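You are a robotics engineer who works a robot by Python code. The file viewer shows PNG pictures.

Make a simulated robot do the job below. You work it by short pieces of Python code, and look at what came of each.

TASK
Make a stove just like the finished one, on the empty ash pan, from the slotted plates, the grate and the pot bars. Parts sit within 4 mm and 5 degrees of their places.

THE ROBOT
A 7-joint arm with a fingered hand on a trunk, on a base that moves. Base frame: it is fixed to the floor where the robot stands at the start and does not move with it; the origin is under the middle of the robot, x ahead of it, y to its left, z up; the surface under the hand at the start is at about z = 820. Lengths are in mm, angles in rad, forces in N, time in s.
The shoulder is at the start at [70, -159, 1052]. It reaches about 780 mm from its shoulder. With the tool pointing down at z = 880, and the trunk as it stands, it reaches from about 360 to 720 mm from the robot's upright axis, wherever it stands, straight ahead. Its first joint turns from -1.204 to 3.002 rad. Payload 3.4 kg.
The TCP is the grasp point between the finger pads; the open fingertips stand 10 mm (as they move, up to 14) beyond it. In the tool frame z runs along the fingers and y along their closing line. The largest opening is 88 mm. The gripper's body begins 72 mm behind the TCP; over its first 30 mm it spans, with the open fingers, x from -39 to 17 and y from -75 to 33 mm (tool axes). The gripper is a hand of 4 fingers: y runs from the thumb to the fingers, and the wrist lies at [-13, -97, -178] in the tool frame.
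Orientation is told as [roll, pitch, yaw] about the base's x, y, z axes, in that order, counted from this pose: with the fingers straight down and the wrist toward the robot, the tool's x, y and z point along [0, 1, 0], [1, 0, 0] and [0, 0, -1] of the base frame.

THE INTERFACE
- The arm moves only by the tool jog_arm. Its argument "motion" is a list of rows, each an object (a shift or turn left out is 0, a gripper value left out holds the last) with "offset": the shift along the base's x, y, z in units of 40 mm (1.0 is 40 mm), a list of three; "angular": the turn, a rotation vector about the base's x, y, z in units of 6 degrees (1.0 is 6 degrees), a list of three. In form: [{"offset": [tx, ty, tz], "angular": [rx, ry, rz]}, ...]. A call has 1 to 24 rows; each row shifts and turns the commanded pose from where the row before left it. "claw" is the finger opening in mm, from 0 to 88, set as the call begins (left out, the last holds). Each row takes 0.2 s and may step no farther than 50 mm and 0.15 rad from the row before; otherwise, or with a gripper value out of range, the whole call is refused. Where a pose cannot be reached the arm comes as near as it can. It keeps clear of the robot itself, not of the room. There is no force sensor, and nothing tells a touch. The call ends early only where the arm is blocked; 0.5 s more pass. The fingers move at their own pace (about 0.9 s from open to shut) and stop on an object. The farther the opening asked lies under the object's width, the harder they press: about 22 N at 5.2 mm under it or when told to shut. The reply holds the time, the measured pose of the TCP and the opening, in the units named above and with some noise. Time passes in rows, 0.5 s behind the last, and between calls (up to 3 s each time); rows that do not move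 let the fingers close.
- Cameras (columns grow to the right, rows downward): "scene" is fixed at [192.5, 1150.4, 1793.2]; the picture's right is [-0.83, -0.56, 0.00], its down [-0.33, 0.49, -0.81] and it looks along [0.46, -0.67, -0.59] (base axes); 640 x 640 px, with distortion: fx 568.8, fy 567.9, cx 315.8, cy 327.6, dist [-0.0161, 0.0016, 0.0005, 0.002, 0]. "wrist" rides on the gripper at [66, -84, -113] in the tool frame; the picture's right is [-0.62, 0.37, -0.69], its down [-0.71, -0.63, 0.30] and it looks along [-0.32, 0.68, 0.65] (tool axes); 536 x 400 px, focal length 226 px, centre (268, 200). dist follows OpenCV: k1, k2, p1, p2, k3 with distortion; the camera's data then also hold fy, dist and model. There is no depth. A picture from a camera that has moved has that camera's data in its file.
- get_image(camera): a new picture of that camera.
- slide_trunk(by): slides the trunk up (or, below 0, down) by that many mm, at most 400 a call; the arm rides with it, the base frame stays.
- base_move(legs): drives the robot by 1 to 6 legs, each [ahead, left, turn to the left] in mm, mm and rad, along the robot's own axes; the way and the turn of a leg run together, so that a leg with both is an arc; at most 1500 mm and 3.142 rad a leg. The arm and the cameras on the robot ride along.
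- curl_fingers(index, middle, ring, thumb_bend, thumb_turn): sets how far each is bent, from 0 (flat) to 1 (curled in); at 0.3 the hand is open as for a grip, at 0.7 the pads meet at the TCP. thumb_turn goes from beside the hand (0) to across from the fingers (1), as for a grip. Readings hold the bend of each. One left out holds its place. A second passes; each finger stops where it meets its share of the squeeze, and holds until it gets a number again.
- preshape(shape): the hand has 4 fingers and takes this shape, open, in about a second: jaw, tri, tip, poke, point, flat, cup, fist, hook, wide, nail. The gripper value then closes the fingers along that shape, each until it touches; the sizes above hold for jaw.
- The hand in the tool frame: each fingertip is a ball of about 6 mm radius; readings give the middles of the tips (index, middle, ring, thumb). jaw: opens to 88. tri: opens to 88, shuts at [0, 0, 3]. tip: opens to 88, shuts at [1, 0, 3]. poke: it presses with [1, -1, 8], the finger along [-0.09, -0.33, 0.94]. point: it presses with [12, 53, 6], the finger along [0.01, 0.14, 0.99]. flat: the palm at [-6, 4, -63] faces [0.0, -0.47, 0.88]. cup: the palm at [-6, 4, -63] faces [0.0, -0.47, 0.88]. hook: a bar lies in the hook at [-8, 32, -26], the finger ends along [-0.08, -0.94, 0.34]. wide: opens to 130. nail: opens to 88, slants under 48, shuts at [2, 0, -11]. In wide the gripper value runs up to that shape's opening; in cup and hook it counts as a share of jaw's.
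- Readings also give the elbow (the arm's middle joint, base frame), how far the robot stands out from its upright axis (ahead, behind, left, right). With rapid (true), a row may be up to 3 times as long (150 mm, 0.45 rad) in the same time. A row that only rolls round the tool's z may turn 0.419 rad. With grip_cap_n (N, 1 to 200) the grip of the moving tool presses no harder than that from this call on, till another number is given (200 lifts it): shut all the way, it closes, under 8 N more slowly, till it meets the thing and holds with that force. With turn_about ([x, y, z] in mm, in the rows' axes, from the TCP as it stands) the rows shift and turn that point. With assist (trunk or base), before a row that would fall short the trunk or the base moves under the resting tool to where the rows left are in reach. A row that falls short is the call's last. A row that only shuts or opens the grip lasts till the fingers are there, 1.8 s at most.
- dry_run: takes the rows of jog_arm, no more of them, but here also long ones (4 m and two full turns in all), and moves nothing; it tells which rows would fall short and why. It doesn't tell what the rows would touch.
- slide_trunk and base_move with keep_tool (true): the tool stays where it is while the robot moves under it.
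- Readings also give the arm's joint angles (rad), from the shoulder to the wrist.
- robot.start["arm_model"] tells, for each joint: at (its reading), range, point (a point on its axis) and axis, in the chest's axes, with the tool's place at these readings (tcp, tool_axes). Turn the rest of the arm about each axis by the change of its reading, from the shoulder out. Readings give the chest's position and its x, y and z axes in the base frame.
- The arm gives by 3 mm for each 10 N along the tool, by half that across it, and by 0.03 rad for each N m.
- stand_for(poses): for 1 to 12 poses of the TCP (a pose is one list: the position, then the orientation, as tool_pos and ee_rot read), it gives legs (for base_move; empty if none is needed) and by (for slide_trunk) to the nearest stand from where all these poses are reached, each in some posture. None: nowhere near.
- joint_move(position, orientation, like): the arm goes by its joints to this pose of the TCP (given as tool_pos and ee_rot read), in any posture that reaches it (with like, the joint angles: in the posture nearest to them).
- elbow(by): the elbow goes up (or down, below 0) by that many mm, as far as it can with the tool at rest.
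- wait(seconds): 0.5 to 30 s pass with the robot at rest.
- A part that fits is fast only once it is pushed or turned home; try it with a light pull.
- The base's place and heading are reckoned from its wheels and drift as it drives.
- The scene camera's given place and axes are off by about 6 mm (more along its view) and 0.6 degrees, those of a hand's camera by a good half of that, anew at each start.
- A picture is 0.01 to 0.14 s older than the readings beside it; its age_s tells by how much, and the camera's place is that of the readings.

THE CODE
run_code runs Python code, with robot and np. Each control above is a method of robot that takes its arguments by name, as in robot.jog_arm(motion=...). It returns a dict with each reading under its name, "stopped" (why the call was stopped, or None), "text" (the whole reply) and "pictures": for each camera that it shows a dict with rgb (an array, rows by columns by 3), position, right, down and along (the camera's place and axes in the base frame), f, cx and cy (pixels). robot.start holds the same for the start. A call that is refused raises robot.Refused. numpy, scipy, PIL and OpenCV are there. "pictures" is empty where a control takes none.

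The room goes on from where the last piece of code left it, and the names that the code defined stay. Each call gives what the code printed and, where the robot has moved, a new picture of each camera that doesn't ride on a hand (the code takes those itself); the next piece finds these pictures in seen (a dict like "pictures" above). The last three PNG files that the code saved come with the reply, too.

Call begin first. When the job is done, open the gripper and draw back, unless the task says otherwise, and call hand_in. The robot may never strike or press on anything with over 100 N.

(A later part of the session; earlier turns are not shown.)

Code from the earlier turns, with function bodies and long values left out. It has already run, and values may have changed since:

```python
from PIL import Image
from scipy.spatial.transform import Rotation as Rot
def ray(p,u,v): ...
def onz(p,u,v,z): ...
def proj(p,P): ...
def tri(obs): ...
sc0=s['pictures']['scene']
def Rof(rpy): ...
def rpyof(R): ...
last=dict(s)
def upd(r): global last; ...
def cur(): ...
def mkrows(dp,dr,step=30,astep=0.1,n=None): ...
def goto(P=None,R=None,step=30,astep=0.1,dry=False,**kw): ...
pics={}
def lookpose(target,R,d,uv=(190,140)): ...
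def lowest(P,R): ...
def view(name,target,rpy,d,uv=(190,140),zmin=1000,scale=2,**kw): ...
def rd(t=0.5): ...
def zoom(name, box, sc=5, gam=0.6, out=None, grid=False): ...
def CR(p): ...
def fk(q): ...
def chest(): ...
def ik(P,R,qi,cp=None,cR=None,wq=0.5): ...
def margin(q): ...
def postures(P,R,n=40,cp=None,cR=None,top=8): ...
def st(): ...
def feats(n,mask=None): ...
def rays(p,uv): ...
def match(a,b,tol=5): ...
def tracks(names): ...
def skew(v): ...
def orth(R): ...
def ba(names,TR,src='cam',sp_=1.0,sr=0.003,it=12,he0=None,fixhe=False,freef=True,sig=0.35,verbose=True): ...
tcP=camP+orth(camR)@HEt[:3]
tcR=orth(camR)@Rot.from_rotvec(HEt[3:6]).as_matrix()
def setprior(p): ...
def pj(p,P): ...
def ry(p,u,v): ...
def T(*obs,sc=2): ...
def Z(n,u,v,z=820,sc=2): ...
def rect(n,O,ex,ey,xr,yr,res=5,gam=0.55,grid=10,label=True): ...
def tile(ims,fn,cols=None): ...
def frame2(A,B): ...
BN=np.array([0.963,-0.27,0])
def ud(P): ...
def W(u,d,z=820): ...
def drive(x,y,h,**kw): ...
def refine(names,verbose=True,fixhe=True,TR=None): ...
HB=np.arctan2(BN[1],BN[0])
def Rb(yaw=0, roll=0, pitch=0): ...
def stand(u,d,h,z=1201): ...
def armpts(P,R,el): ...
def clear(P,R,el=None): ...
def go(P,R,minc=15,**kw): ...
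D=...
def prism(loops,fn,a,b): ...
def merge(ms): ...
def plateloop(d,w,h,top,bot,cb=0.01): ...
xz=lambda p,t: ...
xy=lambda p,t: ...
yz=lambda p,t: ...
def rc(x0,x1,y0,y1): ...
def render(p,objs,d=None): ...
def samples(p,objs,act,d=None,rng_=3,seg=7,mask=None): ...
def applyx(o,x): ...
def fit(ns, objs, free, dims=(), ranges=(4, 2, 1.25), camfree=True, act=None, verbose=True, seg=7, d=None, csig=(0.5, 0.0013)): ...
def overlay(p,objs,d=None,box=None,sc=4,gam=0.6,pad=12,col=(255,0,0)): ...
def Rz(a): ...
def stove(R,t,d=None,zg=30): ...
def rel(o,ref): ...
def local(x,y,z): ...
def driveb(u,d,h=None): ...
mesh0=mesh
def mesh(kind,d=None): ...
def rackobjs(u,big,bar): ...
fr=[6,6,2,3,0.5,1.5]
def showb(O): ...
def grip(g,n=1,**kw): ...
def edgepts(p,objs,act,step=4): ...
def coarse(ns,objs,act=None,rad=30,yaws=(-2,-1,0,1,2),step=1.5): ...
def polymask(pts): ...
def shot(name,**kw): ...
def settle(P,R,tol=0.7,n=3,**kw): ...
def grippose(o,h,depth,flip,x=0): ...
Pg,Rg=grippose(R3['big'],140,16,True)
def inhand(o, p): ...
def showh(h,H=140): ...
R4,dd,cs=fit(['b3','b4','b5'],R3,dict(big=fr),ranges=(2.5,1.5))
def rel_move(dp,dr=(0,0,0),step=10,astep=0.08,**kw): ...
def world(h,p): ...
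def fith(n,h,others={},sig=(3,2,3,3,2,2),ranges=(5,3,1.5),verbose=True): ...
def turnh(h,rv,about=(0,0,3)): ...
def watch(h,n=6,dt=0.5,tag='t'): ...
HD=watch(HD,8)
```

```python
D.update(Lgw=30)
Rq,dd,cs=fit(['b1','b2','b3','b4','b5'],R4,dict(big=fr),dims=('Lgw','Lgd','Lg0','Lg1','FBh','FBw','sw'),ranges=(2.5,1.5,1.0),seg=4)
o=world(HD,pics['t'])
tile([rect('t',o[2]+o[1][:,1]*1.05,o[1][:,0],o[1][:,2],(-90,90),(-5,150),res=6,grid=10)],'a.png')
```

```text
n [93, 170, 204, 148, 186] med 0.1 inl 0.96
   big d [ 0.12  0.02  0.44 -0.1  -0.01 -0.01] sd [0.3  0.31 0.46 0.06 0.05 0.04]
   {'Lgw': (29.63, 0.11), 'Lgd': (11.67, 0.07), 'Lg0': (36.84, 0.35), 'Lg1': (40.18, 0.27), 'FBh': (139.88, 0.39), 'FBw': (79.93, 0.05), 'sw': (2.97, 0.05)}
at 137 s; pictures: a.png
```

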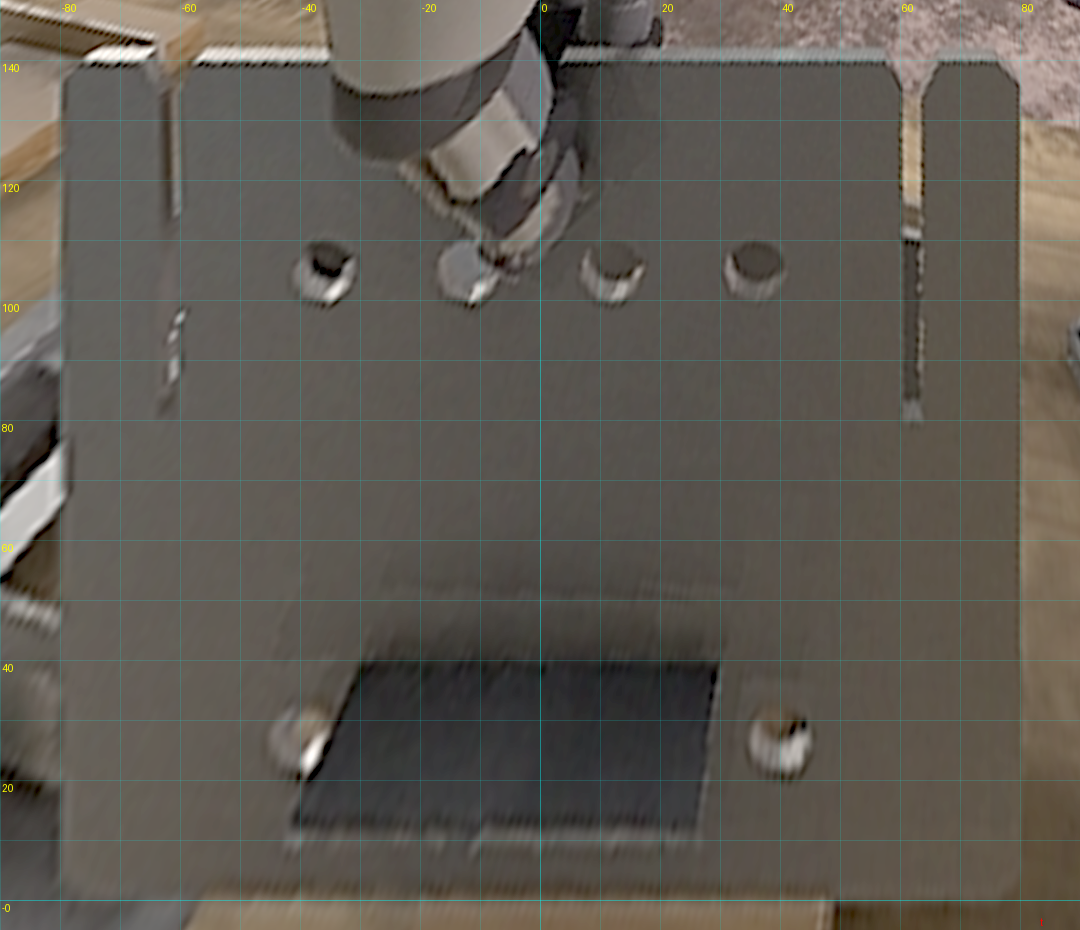

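```python
D.update(t=2.0,sw=3.1,cm=3,cd=6,FBsd=60,Ssd=56,Lgw=29.8,Lgd=11.8,Lg0=37,Lg1=40.1)
HD=fith('t',HD,ranges=(2,1.25));showh(HD)
go(W(50,225,1140),Rb(150),step=12,astep=0.06)
go(W(95,225,1150),Rb(75),step=12,astep=0.06)
driveb(-200,-400,24.3)
HD=watch(HD,1)
```

```text
n [197] med 0.15 inl 0.93
   h d [ 0.04  0.05  0.02 -0.   -0.02  0.01] sd [0.09 0.06 0.1  0.03 0.05 0.06]
in hand: top [ -1.82  -0.27 -16.37] bottom [  0.9   -7.69 123.4 ] rot [3.12 0.88 8.87]
at [ 628.  -123.8 1140.6] [ -0.29   0.06 134.53] err [-1.07 -0.04 -0.6 ] [-0.16  0.24 -0.19] gap 0.0
   clear {'card': 282, 'wall': 335, 'bench': 311} q [2.032, 1.271, 1.367, 1.655, -0.826, -1.529, -1.141]
at [ 640.   -78.4 1148.2] [ 0.    0.11 59.13] err [-0.92 -2.11  1.8 ] [ 0.1  -0.06  0.21] gap 0.0
   clear {'card': 280, 'wall': 407, 'bench': 318} q [2.234, 1.321, 1.248, 2.049, -1.574, -1.204, 0.487]
q [2.234, 1.321, 1.25, 2.047, -1.574, -1.204, 0.485] elbow [165.3, -595.9, 1257.0] chest [-42.5, -201.2, 1206.8] base [-45.6, -196.0, 0.142]
tool [452.1, -351.4, 1148.9] [ 0.11 -0.11 23.38]
147.8 in hand: top [ -2.86  -1.15 -16.54] bottom [  1.89  -6.5  123.27] rot [2.24 1.88 3.25]
       [  3.8   3.    4.   -8.8   3.1   2.7 -22.4   3.7  -0.5  -0.4  -5.3   2.5]
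at 148 s; pictures: scene
```

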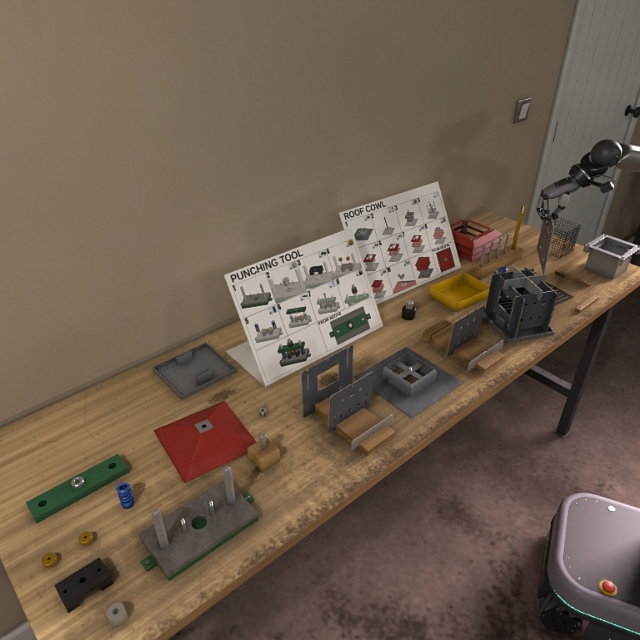

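```python
driveb(850,-400);HD=watch(HD,1)
driveb(850,-100);HD=watch(HD,1);print(ud(last['tool_pos']))
go(W(720,450,1130),Rb(0),step=12,astep=0.06);HD=watch(HD,1)
shot('c0');
```

```text
q [2.234, 1.323, 1.248, 2.046, -1.573, -1.204, 0.482] elbow [464.0, 412.8, 1256.9] chest [260.4, 810.6, 1207.2] base [258.9, 807.7, 0.132]
tool [756.5, 659.1, 1148.5] [ 0.    0.11 23.15]
153.5 in hand: top [ -2.72   0.69 -13.85] bottom [  0.61  -5.23 125.99] rot [2.47 1.27 4.28]
       [  5.2  -2.8   1.9 -10.8   1.4   2.2 -22.4  -0.5  -1.2  -2.4   4.   -0.8]
q [2.234, 1.321, 1.248, 2.046, -1.573, -1.206, 0.483] elbow [737.9, 339.3, 1259.6] chest [531.6, 733.6, 1205.8] base [533.0, 735.7, 0.142]
tool [1028.5, 586.5, 1148.0] [ 0.    0.   23.38]
156.3 in hand: top [-2.14  5.98 -9.73] bottom [  1.51  -4.94 129.8 ] rot [4.53 1.32 4.51]
       [  5.2  -2.8   1.9 -10.8   1.4   2.2 -22.4  -0.5  -1.2  -2.4   4.   -0.8]
[842.24 418.81]
at [1025.7  457.7 1129.7] [  0.17   0.   -15.47] err [-1.19  2.92  0.3 ] [-0.17  0.05 -0.19] gap 0.0
   clear {'card': 153, 'wall': 176, 'bench': 300} q [2.288, 1.534, 1.19, 2.061, -1.902, -1.459, 0.913]
160.3 in hand: top [  2.09   3.43 -13.15] bottom [ -1.49  -8.02 126.33] rot [ 4.67 -1.54  1.86]
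       [  5.2  -2.8   1.9 -10.8   1.4   2.2 -22.4  -0.5  -1.2  -2.4   4.   -0.8]
at 161 s; pictures: scene, c0.png
```

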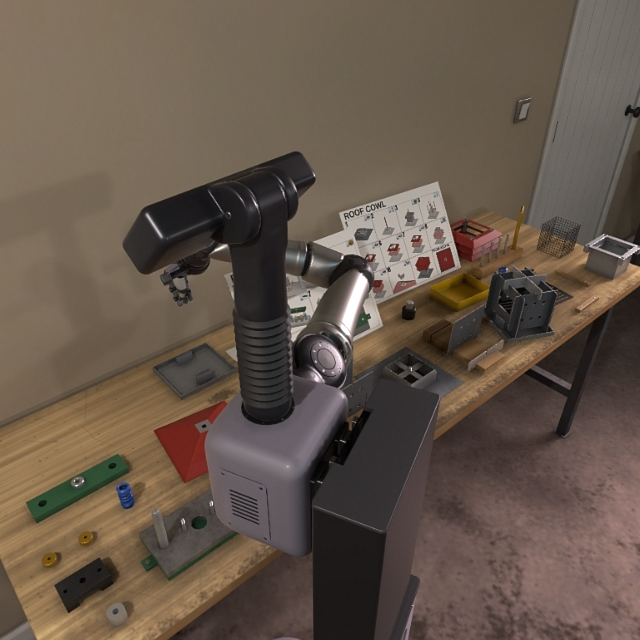

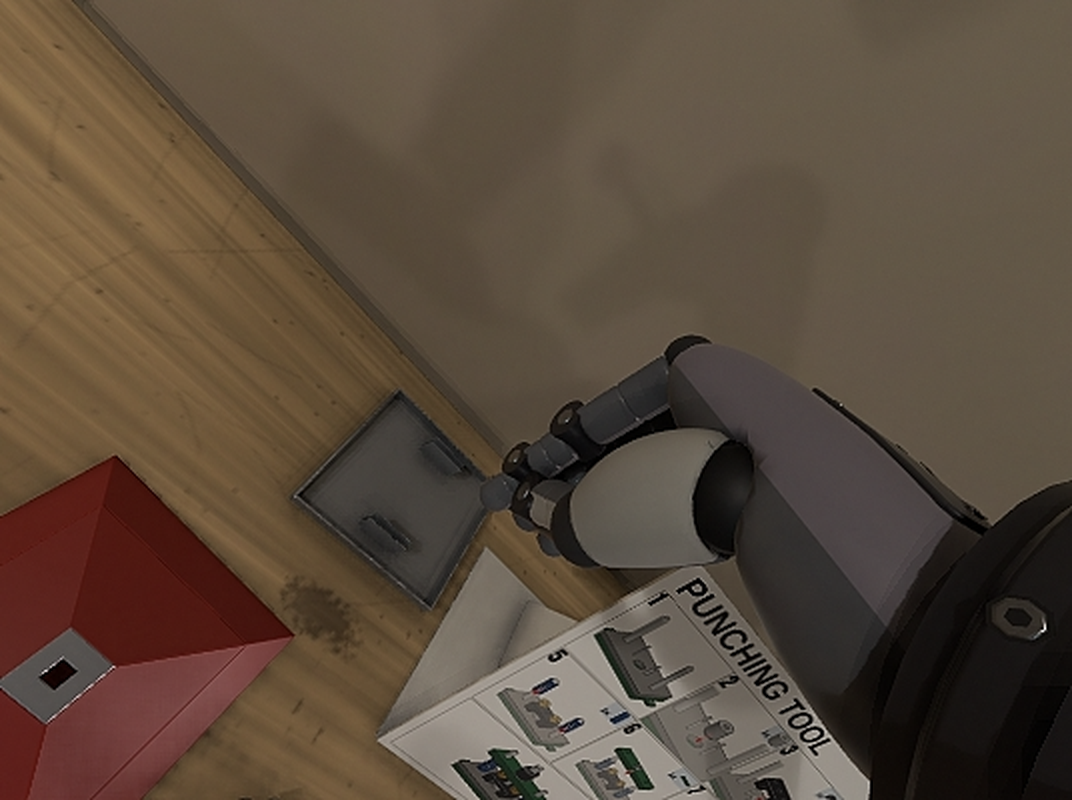

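```python
go(W(760,400,1150),Rb(20))
driveb(850,-400);driveb(100,-450)
a=robot.get_image(camera='scene')['pictures']['scene']['rgb']
tile([Image.fromarray(x).crop((280,230,640,480)).resize((900,625),Image.LANCZOS) for x in (sc0['rgb'],a)],'a.png',1)
grip(88);shot('d0');
```

```text
at [ 988.   511.  1149.8] [-0.17 -0.17  4.24] err [-0.84  1.64  0.2 ] [0.16 0.18 0.1 ] gap 0.0
   clear {'card': 218, 'wall': 225, 'bench': 320} q [2.351, 1.578, 1.239, 2.203, -1.726, -1.436, 0.691]
q [2.351, 1.576, 1.237, 2.203, -1.726, -1.435, 0.693] elbow [390.5, 392.8, 1217.9] chest [233.9, 811.0, 1206.0] base [234.5, 816.0, 0.143]
tool [691.8, 589.4, 1149.4] [-0.06 -0.23  4.53]
q [2.351, 1.574, 1.237, 2.203, -1.726, -1.435, 0.693] elbow [134.8, -325.7, 1218.2] chest [-14.8, 95.4, 1206.8] base [-13.8, 97.2, 0.136]
tool [439.7, -131.8, 1148.7] [-0.23 -0.06  3.72]
gap 81.1 bend [0.31, 0.3, 0.3, 0.35, 0.97] tips [[5.1, 48.2, 3.1], [-10.0, 49.7, 3.0], [-23.3, 50.3, 0.0], [0.5, -50.8, 1.7]]
at 175 s; pictures: scene, a.png, d0.png
```

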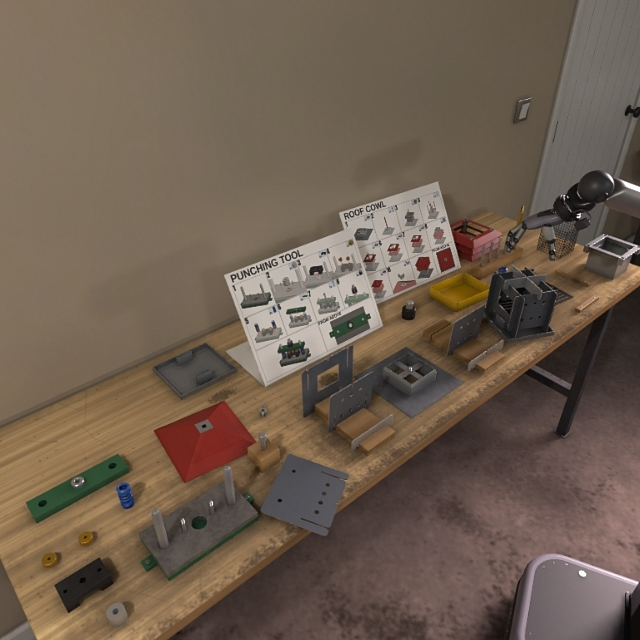

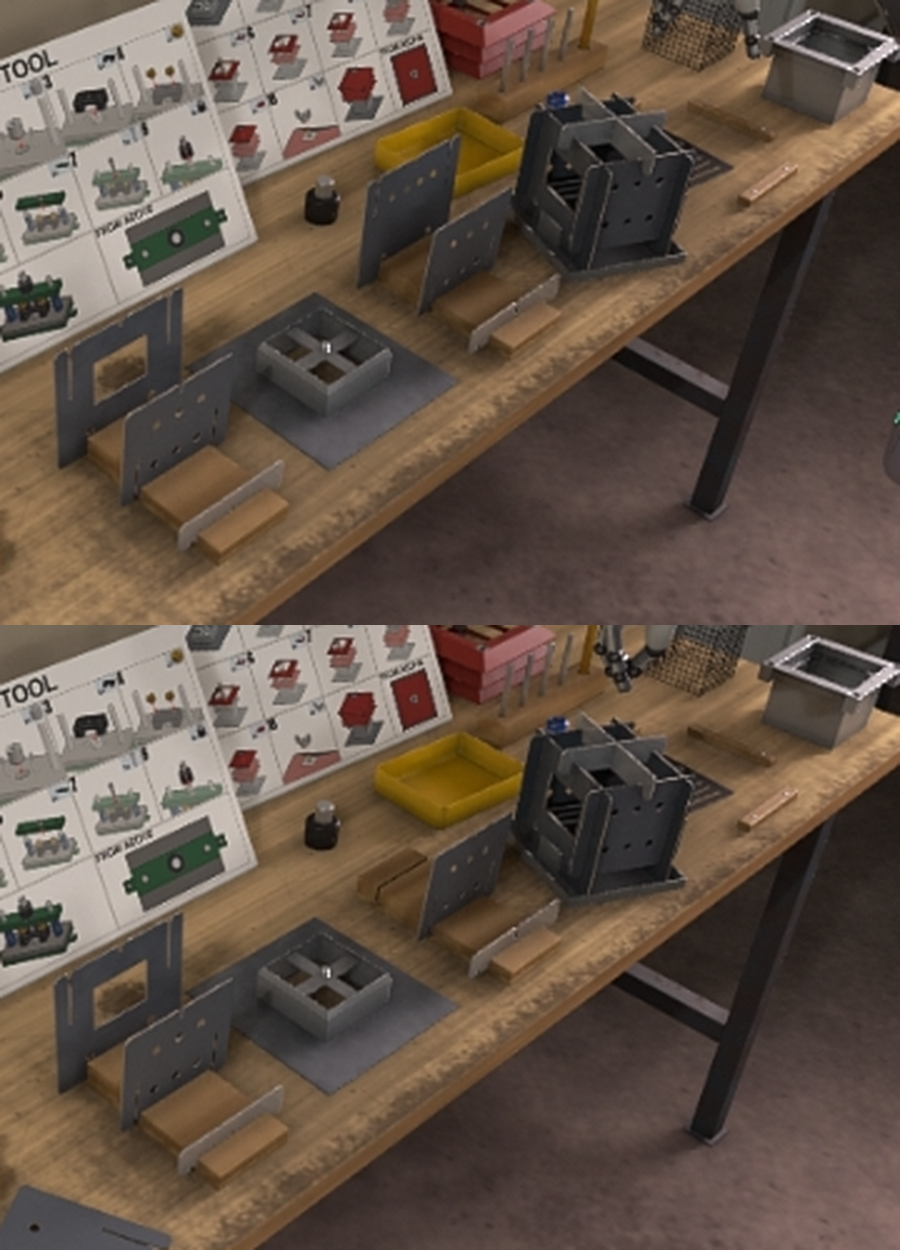

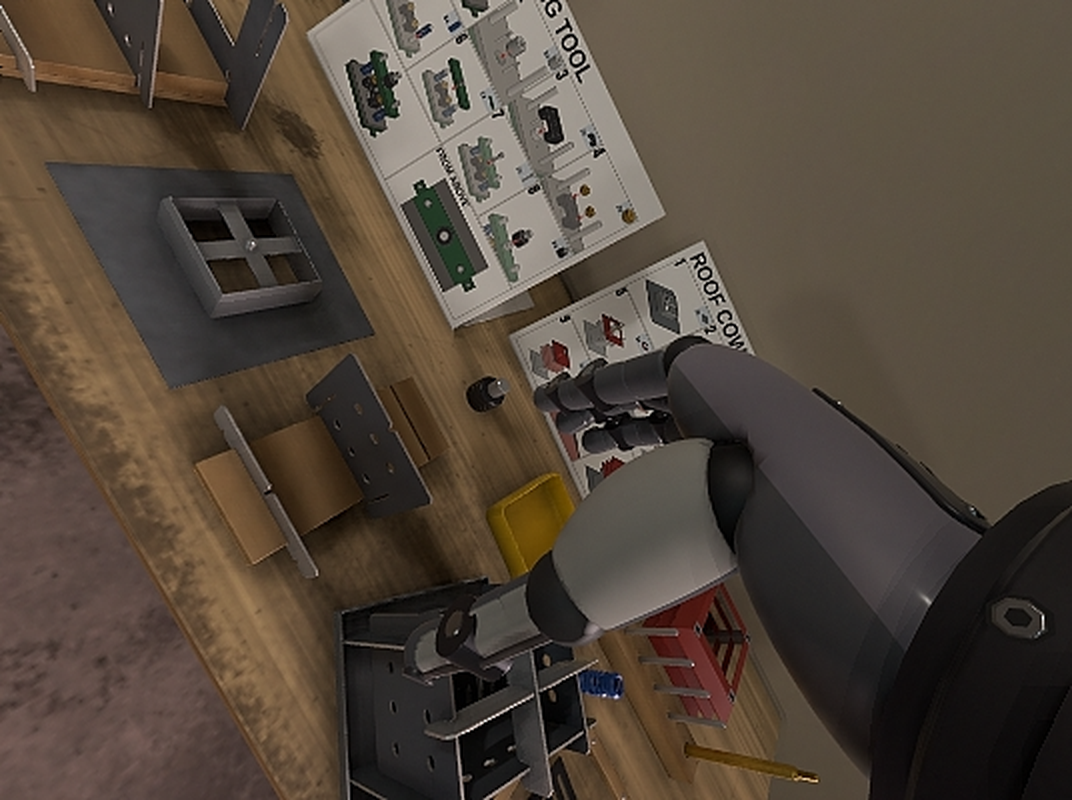

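```python
tile([Image.fromarray(x).crop((120,400,400,600)).resize((840,600),Image.LANCZOS) for x in (sc0['rgb'],a)],'a.png',2)
print([ud(onz(sc0,u,v,825)) for u,v in [(289,455),(349,474),(326,537),(260,511)]])
driveb(800,-480,0)
view('d1',W(680,50,825),rpyof(Rb(0)),300,uv=(190,160),zmin=1000);st()
view('d2',W(680,50,825),rpyof(Rb(30,0,20)),260,uv=(190,160),zmin=960);st()
```

```text
[array([657.78, 152.29]), array([592.03,  28.11]), array([729.62, -55.55]), array([792.47,  74.12])]
q [2.351, 1.576, 1.237, 2.203, -1.726, -1.435, 0.693] elbow [122.8, 375.7, 1217.9] chest [157.3, 822.4, 1206.5] base [156.4, 823.4, -0.287]
tool [480.8, 429.0, 1148.5] [ -0.11  -0.17 -20.34]
at [ 509.9  491.3 1008.9] [  0.06   0.   -15.58] err [ 0.81 -1.67  1.1 ] [-0.06  0.02 -0.08] gap 81.1
q [2.094, 1.466, 0.96, 2.342, -2.135, -1.072, 1.012] elbow [151.3, 372.9, 1221.3] chest [157.1, 822.4, 1206.5] base [156.4, 823.4, -0.287]
at [607.7 450.9 990.9] [-0.34 20.23 14.21] err [-2.02  1.   -0.3 ] [ 0.37 -0.14  0.01] gap 81.1
q [1.915, 0.92, 1.035, 1.501, -1.337, -1.04, -0.042] elbow [293.6, 399.1, 1255.9] chest [157.5, 822.7, 1204.3] base [156.4, 823.4, -0.287]
at 190 s; pictures: scene, a.png, d1.png, d2.png
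```

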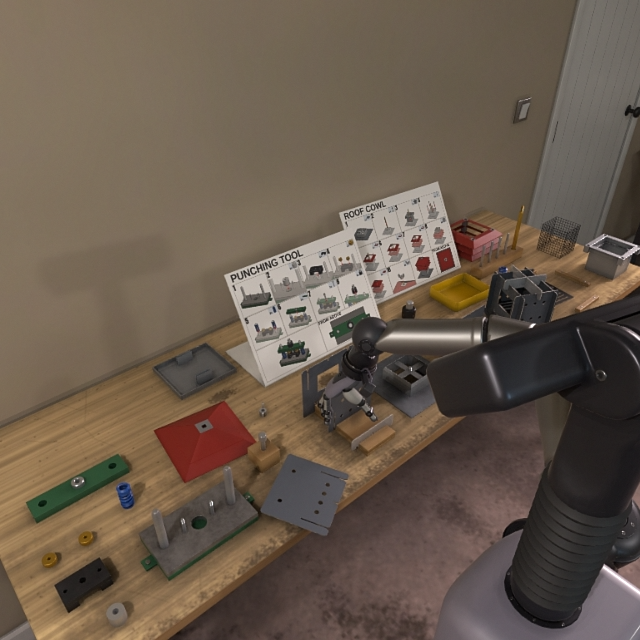

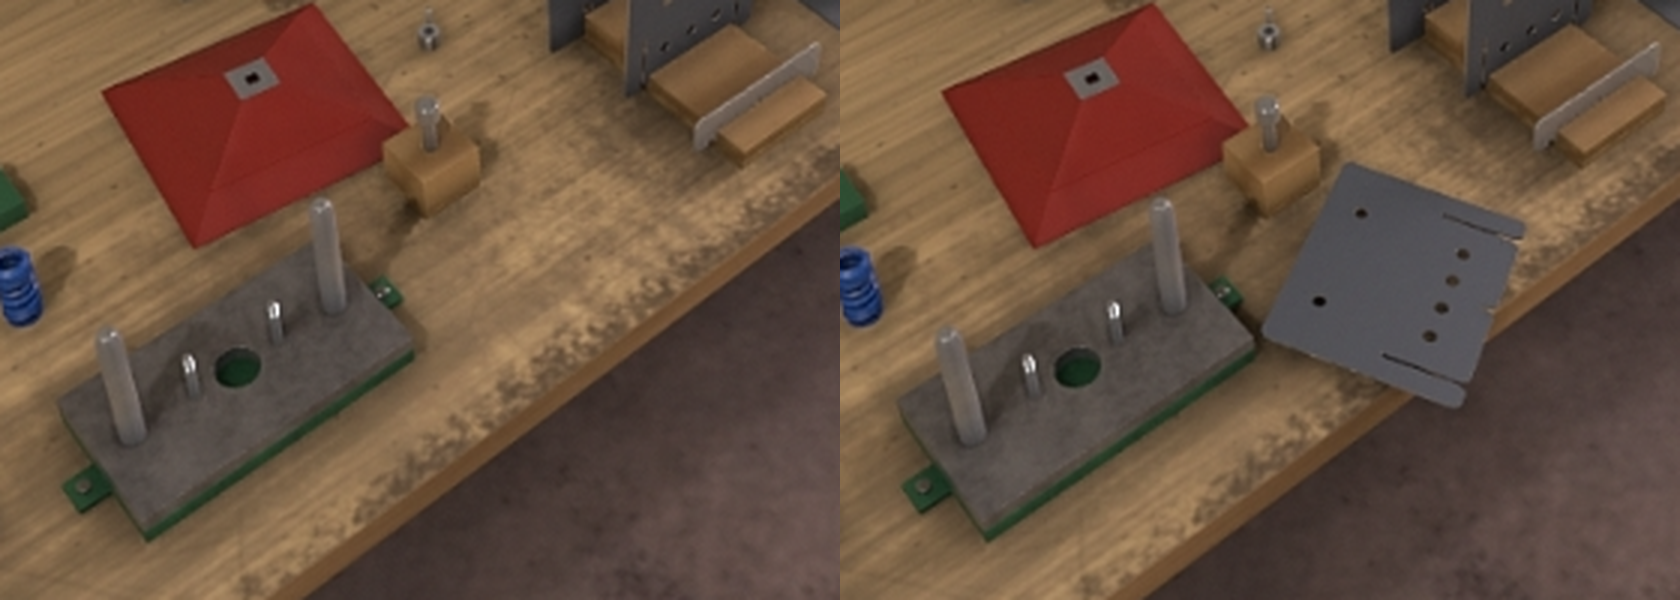

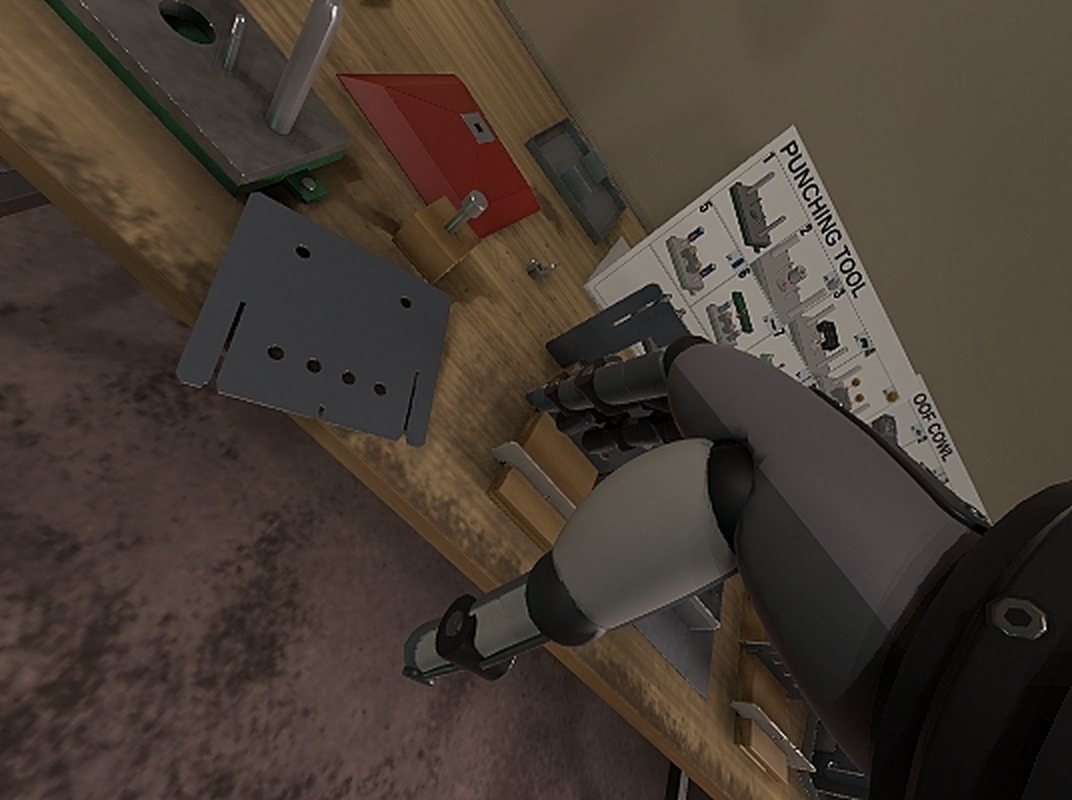

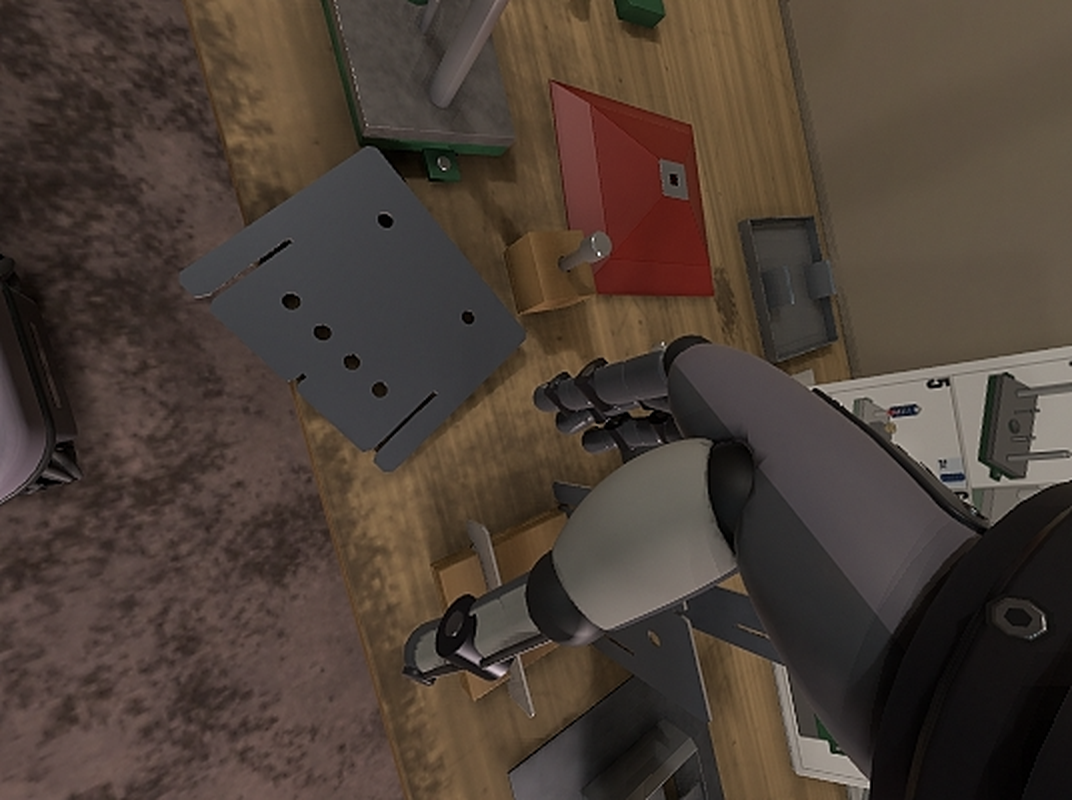

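```python
D['FBcb']=4
def mesh(kind,d=None):
    d=d or D
    if kind in('back','front'):
        L=[plateloop(d,d['FBw'],d['FBh'],[(-d['FBs'],d['FBsd']),(0,d['nd']),(d['FBs'],d['FBsd'])],[],d['FBcb'])]
        if kind=='front': L.append(rc(-d['winw'],d['winw'],d['win0'],d['win1']))
        return merge([prism(L,xz,-d['t']/2,d['t']/2),prism([rc(-d['Lgw'],d['Lgw'],d['t']/2,d['t']/2+d['Lgd'])],xy,d['Lg0'],d['Lg1'])])
    return mesh0(kind,d)
def from_pts(kind,loc,wor):
    loc=np.array(loc,float);wor=np.array(wor,float);R,_=Rot.align_vectors(wor-wor.mean(0),loc-loc.mean(0));R=R.as_matrix();return (kind,R,wor.mean(0)-R@loc.mean(0))
h=[T(('d1',303,251),('d2',385,220)),T(('d1',405,302),('d2',468,317)),T(('d1',276,353),('d2',291,301)),T(('d1',380,389),('d2',379,389))];print(h)
o=from_pts('back',[[40,0,26],[-40,0,26],[36,0,105],[-36,0,105]],[x[0] for x in h])
if o[1][2,1]>0: o=from_pts('back',[[-40,0,26],[40,0,26],[-36,0,105],[36,0,105]],[x[0] for x in h])
FO,dd,cs=fit(['d1','d2'],dict(b=o),dict(b=[3,3,3,3,3,3]),ranges=(4,2,1.25));FO=FO['b'];print(FO)
for c in([-80,0,0],[80,0,0],[-80,0,140],[0,0,140],[80,0,140]): X=FO[2]+FO[1]@c;print(c,ud(X),X[2].round(1))
print('edge',[ud(Z('d2',u,v)) for u,v in[(200,70),(237,200),(320,490),(395,770)]],[ud(Z('d1',u,v)) for u,v in[(100,215),(500,582)]])
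print(last['text'])
for sh in('tri','tip'):
    upd(robot.preshape(shape=sh));print(sh,last['finger_gap'],last['bend'],last['fingertips']);grip(8);shot('h_'+sh,save=False);grip(2);grip(0);grip(60)
tile([Image.fromarray(((pics[n]['rgb']/255.)**0.6*255).astype(np.uint8)).crop((200,150,400,350)).resize((700,700),Image.BICUBIC) for n in('h_tri','h_tip')],'a.png')
```

```text
[(array([686.62, 587.87, 834.37]), [0.0, 0.0]), (array([706.8 , 509.91, 832.28]), [0.1, 0.1]), (array([612.42, 565.4 , 824.06]), [0.3, 0.3]), (array([629.21, 495.64, 824.74]), [0.3, 0.3])]
n [105, 103] med 0.1 inl 0.96
   b d [ 0.05 -1.14 -0.01 -0.19  0.1   0.42] sd [0.49 0.46 0.46 0.18 0.08 0.24]
('back', array([[-0.24,  0.11, -0.96],
       [ 0.97,  0.03, -0.24],
       [ 0.  , -0.99, -0.12]]), array([721.84, 555.23, 837.43]))
[-80, 0, 0] [659.86 172.47] 837.1
[80, 0, 0] [799.3   93.97] 837.7
[-80, 0, 140] [591.69  51.27] 820.8
[0, 0, 140] [661.41  12.02] 821.1
[80, 0, 140] [731.13 -27.24] 821.4
edge [array([845.66,  14.27]), array([772.14,  13.41]), array([596.91,  11.6 ]), array([413.29,   6.93])] [array([822.22,  16.45]), array([474.09,  12.4 ])]
t: 189.8
tool_pos: [607.6, 450.8, 990.8]
ee_rot: [-0.006, 0.353, 0.248]
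finger_gap: 81.1
shape: jaw
bend: [0.31, 0.3, 0.3, 0.35, 0.97]
fingertips: [[5.1, 48.2, 3.1], [-10.0, 49.7, 3.0], [-23.3, 50.3, 0.0], [0.5, -50.8, 1.7]]
joint angles: [1.915, 0.92, 1.035, 1.501, -1.337, -1.04, -0.042]
elbow: [293.6, 399.1, 1255.9]
trunk travel left (down, up): [-829.0, 11.0]
robot x, y, heading: [156.4, 823.4, -0.287]
stands out: [609.0, 259.0, 257.0, 441.0]
chest position: [157.5, 822.7, 1204.3]
chest axes: [[0.959, -0.2833, -0.0008], [0.2833, 0.959, 0.0015], [0.0003, -0.0016, 1.0]]
tri 81.1 [0.31, 0.3, 0.91, 0.35, 0.98] [[6.6, 47.3, 2.5], [-8.4, 49.9, 3.0], [-21.0, -5.7, -40.8], [0.5, -50.8, 1.7]]
gap 8.9 bend [0.67, 0.66, 0.95, 0.66, 1.0] tips [[7.3, 9.9, 3.6], [-7.5, 10.4, 2.8], [-20.8, -5.3, -47.2], [0.5, -9.8, 1.3]]
gap 2.3 bend [0.7, 0.71, 0.96, 0.72, 1.0] tips [[6.7, 6.4, 2.2], [-7.0, 5.6, 3.3], [-20.8, -5.3, -47.2], [-0.5, -4.0, 0.6]]
gap 0.0 bend [0.71, 0.72, 0.97, 0.7, 1.0] tips [[7.4, 2.1, 3.0], [-8.0, 1.2, 1.9], [-20.5, -6.6, -49.6], [-0.4, 1.9, 1.2]]
gap 60.1 bend [0.42, 0.43, 0.95, 0.43, 0.99] tips [[7.6, 35.8, 3.6], [-7.6, 35.9, 3.1], [-21.6, -5.8, -47.1], [0.1, -36.6, 2.9]]
tip 78.2 [0.31, 0.9, 0.95, 0.34, 0.98] [[1.1, 49.4, 2.0], [-8.0, -2.5, -34.3], [-21.6, -5.8, -47.1], [0.1, -51.3, 0.8]]
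gap 8.6 bend [0.67, 0.93, 0.95, 0.66, 1.0] tips [[1.2, 8.6, 3.1], [-8.0, -2.4, -39.7], [-21.6, -5.8, -47.1], [-0.5, -12.0, 2.0]]
gap 4.6 bend [0.71, 0.94, 0.96, 0.69, 1.0] tips [[1.6, 4.9, 2.3], [-6.8, -3.1, -40.9], [-21.7, -5.7, -47.8], [0.7, -4.4, 0.5]]
gap 0.0 bend [0.69, 0.94, 0.96, 0.7, 1.0] tips [[2.3, 2.7, 3.3], [-6.6, -3.2, -41.9], [-21.7, -5.7, -47.8], [-1.7, -3.4, 2.2]]
gap 61.7 bend [0.42, 0.93, 0.95, 0.41, 0.99] tips [[0.1, 36.2, 3.2], [-8.0, -3.5, -40.3], [-20.8, -6.1, -47.6], [0.2, -36.9, 3.0]]
at 206 s; pictures: scene, a.png
```

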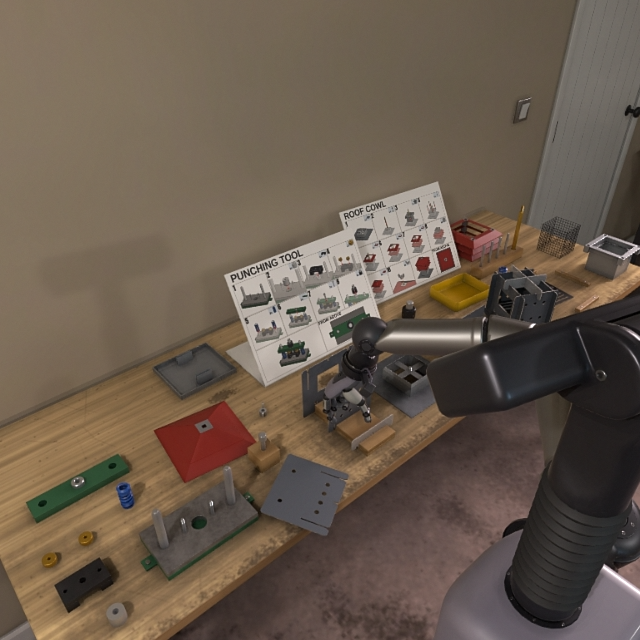

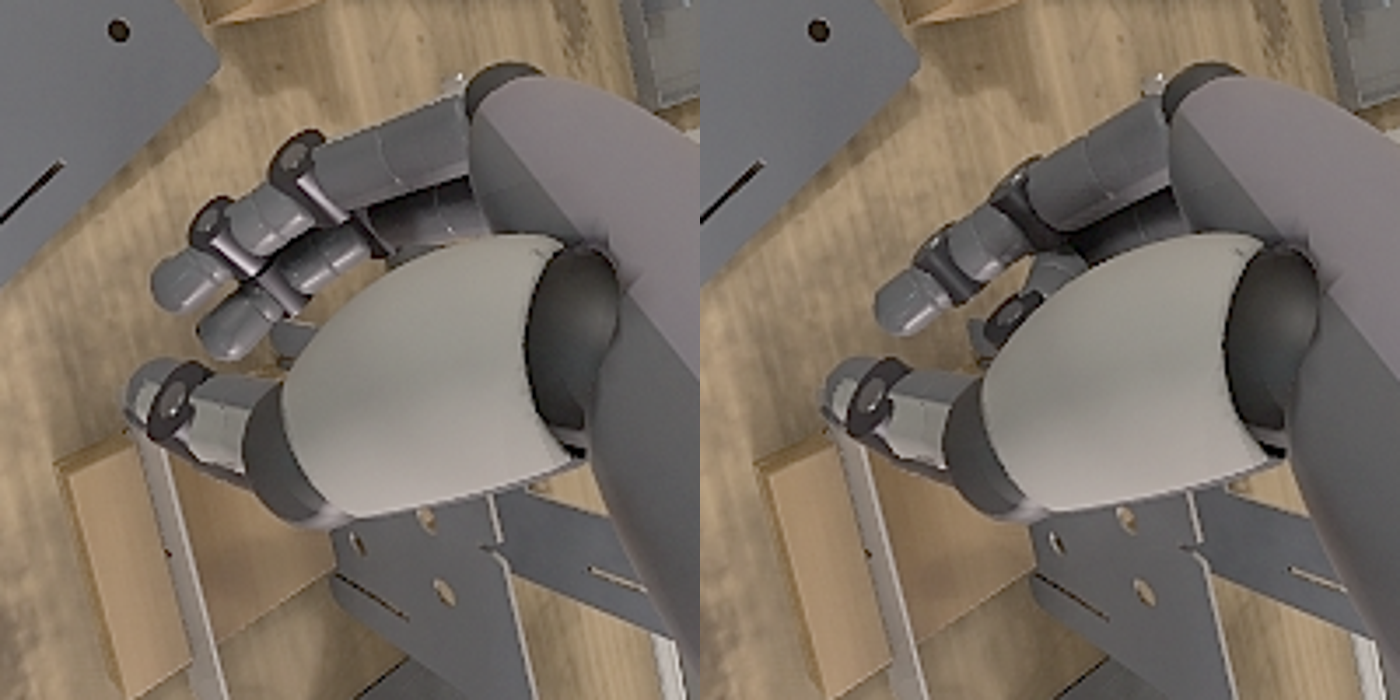

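```python
upd(robot.preshape(shape='tri'));grip(70)
k,Rp,tp=FO
Rt=np.stack([np.cross(Rp[:,0],Rp[:,1]),Rp[:,0],Rp[:,1]],1);print(np.degrees(rpyof(Rt)),np.linalg.det(Rt))
Pc=tp+Rp@[0,-1,50]
print([ud(Z('d2',u,v)) for u,v in[(504,248),(520,314),(365,148),(430,180),(460,180)]])
go(W(690,80,1000),Rb(70))
go(Pc-Rt[:,2]*40,Rt,step=20);shot('e0')
O,dd,cs=fit(['d2','e0'],dict(b=FO),dict(b=[3,3,3,3,3,3]),ranges=(3,1.5));FO=O['b'];print(inhand(FO,cs[-1]))
```

```text
gap 69.8 bend [0.38, 0.38, 0.95, 0.4, 0.99] tips [[8.3, 41.3, 4.2], [-7.3, 42.0, 3.4], [-21.0, -5.6, -46.0], [-1.0, -40.2, 3.5]]
[ -6.71  -0.2  103.72] 1.0000000000000004
[array([731.61, 182.4 ]), array([679.22, 181.62]), array([805.32,  95.42]), array([784.26, 135.71]), array([784.38, 159.59])]
at [ 658.6  531.  1001.3] [ 0.11 -0.06 54.55] err [ 1.5   0.63 -1.3 ] [-0.11 -0.06 -0.21] gap 70.2
   clear {'card': 367, 'wall': 563, 'bench': 171} q [1.695, 0.838, 1.293, 1.365, -0.937, -0.965, -0.934]
at [670.1 539.4 870.6] [ -6.7   -0.29 103.82] err [-1.13  2.8   1.71] [-0.08 -0.03 -0.1 ] gap 70.2
   clear {'card': 302, 'wall': 522, 'bench': 40} q [1.339, 0.367, 1.407, 0.534, -0.82, -1.449, -2.117]
n [104, 164] med 0.15 inl 0.82
   b d [-0.55  0.43 -0.09  0.12 -0.01  0.3 ] sd [0.43 0.42 0.41 0.15 0.07 0.12]
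('back', array([[-0.  ,  0.  ,  1.  ],
       [ 1.  , -0.01,  0.  ],
       [ 0.01,  1.  , -0.  ]]), array([-50.09,   1.46,  39.08]))
at 213 s; pictures: scene, e0.png
```

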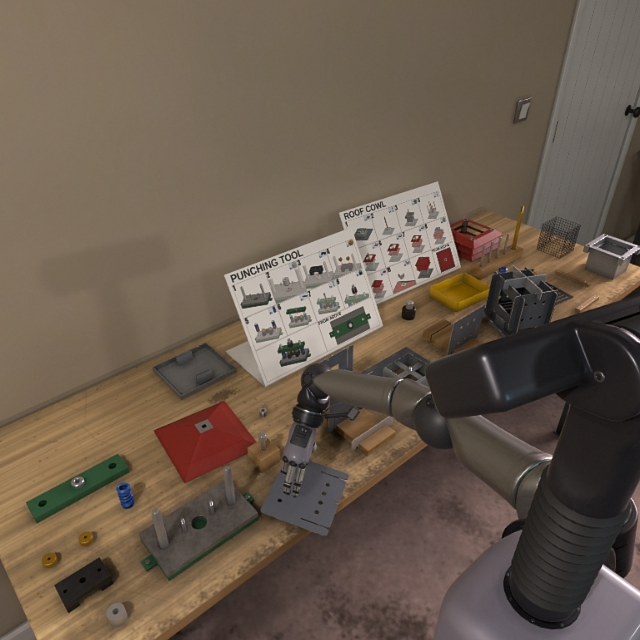

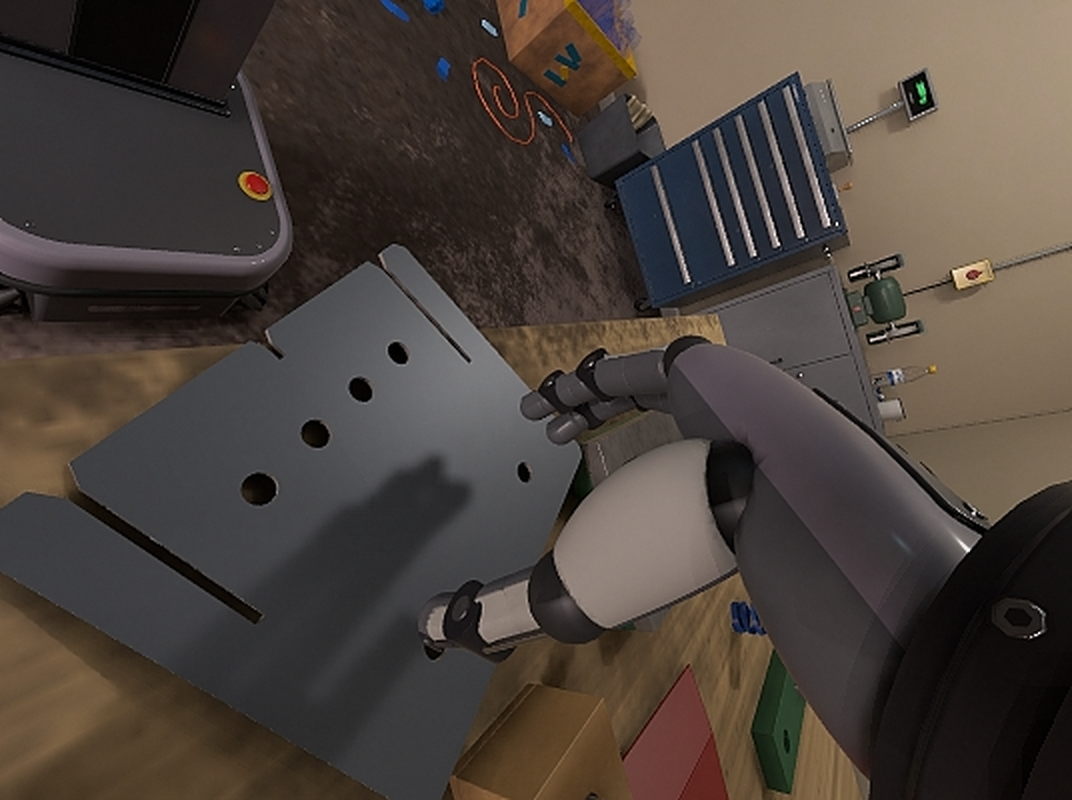

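```python
def track(name,o,sig=(5,3,5,3,3,3),ranges=(6,3,1.5),show=False):
    p=shot(name,save=show);O,dd,cs=fit([name],dict(b=o),dict(b=sig),ranges=ranges,camfree=False,verbose=False);return O['b']
def pinfo(o):
    print('  plate ctr',ud(o[2]+o[1][:,2]*70),'top',ud(o[2]+o[1][:,2]*140),'yaw',round(np.degrees(np.arctan2(o[1][1,0],o[1][0,0])-HB)-90,1),'tilt',np.degrees(np.arcsin(o[1][2,[2,0]])),'in hand',inhand(o,pics['t'])[2])
zt=Rt[:,2]
for dz in(22,4,3,3):
    p0=cur()[0];rel_move(zt*dz,step=4);FO=track('t',FO);print(dz,(cur()[0]-p0)@zt,last['fingertips']);pinfo(FO)
p0=cur()[0];rel_move(-BN*10,step=3);print(cur()[0]-p0);FO=track('t',(FO[0],FO[1],FO[2]-BN*6),ranges=(8,4,1.5));pinfo(FO);print(last['fingertips'])
overlay('t',dict(b=FO),sc=2).save('a.png')
```

```text
22 21.377504040414284 [[8.3, 40.0, 3.6], [-7.3, 42.0, 3.4], [-21.0, -5.6, -46.0], [0.0, -42.1, 2.5]]
  plate ctr [695.42  72.1 ] top [661.37  11.48] yaw 29.5 tilt [-6.69  1.36] in hand [-49.21  -0.48  19.66]
4 2.148179561526534 [[8.3, 40.0, 3.6], [-7.3, 42.0, 3.4], [-21.0, -5.6, -46.0], [0.0, -42.1, 2.5]]
  plate ctr [695.05  72.4 ] top [661.02  12.04] yaw 29.6 tilt [-8.21  1.22] in hand [-49.61  -1.25  14.56]
3 -0.08804193995846152 [[8.3, 40.0, 3.6], [-7.3, 42.0, 3.4], [-21.0, -5.6, -46.0], [0.0, -42.1, 2.5]]
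  plate ctr [695.11  72.43] top [661.07  12.06] yaw 29.6 tilt [-8.13  1.04] in hand [-49.58  -1.2   14.98]
3 1.8612410775583572 [[8.3, 40.0, 3.6], [-7.3, 42.0, 3.4], [-21.0, -5.6, -46.0], [0.0, -42.1, 2.5]]
  plate ctr [696.07  72.73] top [662.15  12.29] yaw 29.5 tilt [-8.12  1.28] in hand [-50.64  -2.78  11.77]
[-10.3   2.8  -1.9]
  plate ctr [697.99  70.12] top [663.83   9.69] yaw 29.4 tilt [-7.44 -0.88] in hand [-58.83  -3.93  13.01]
[[8.3, 40.0, 3.6], [-7.3, 42.0, 3.4], [-21.0, -5.6, -46.0], [0.0, -42.1, 2.5]]
at 220 s; pictures: scene, a.png
```

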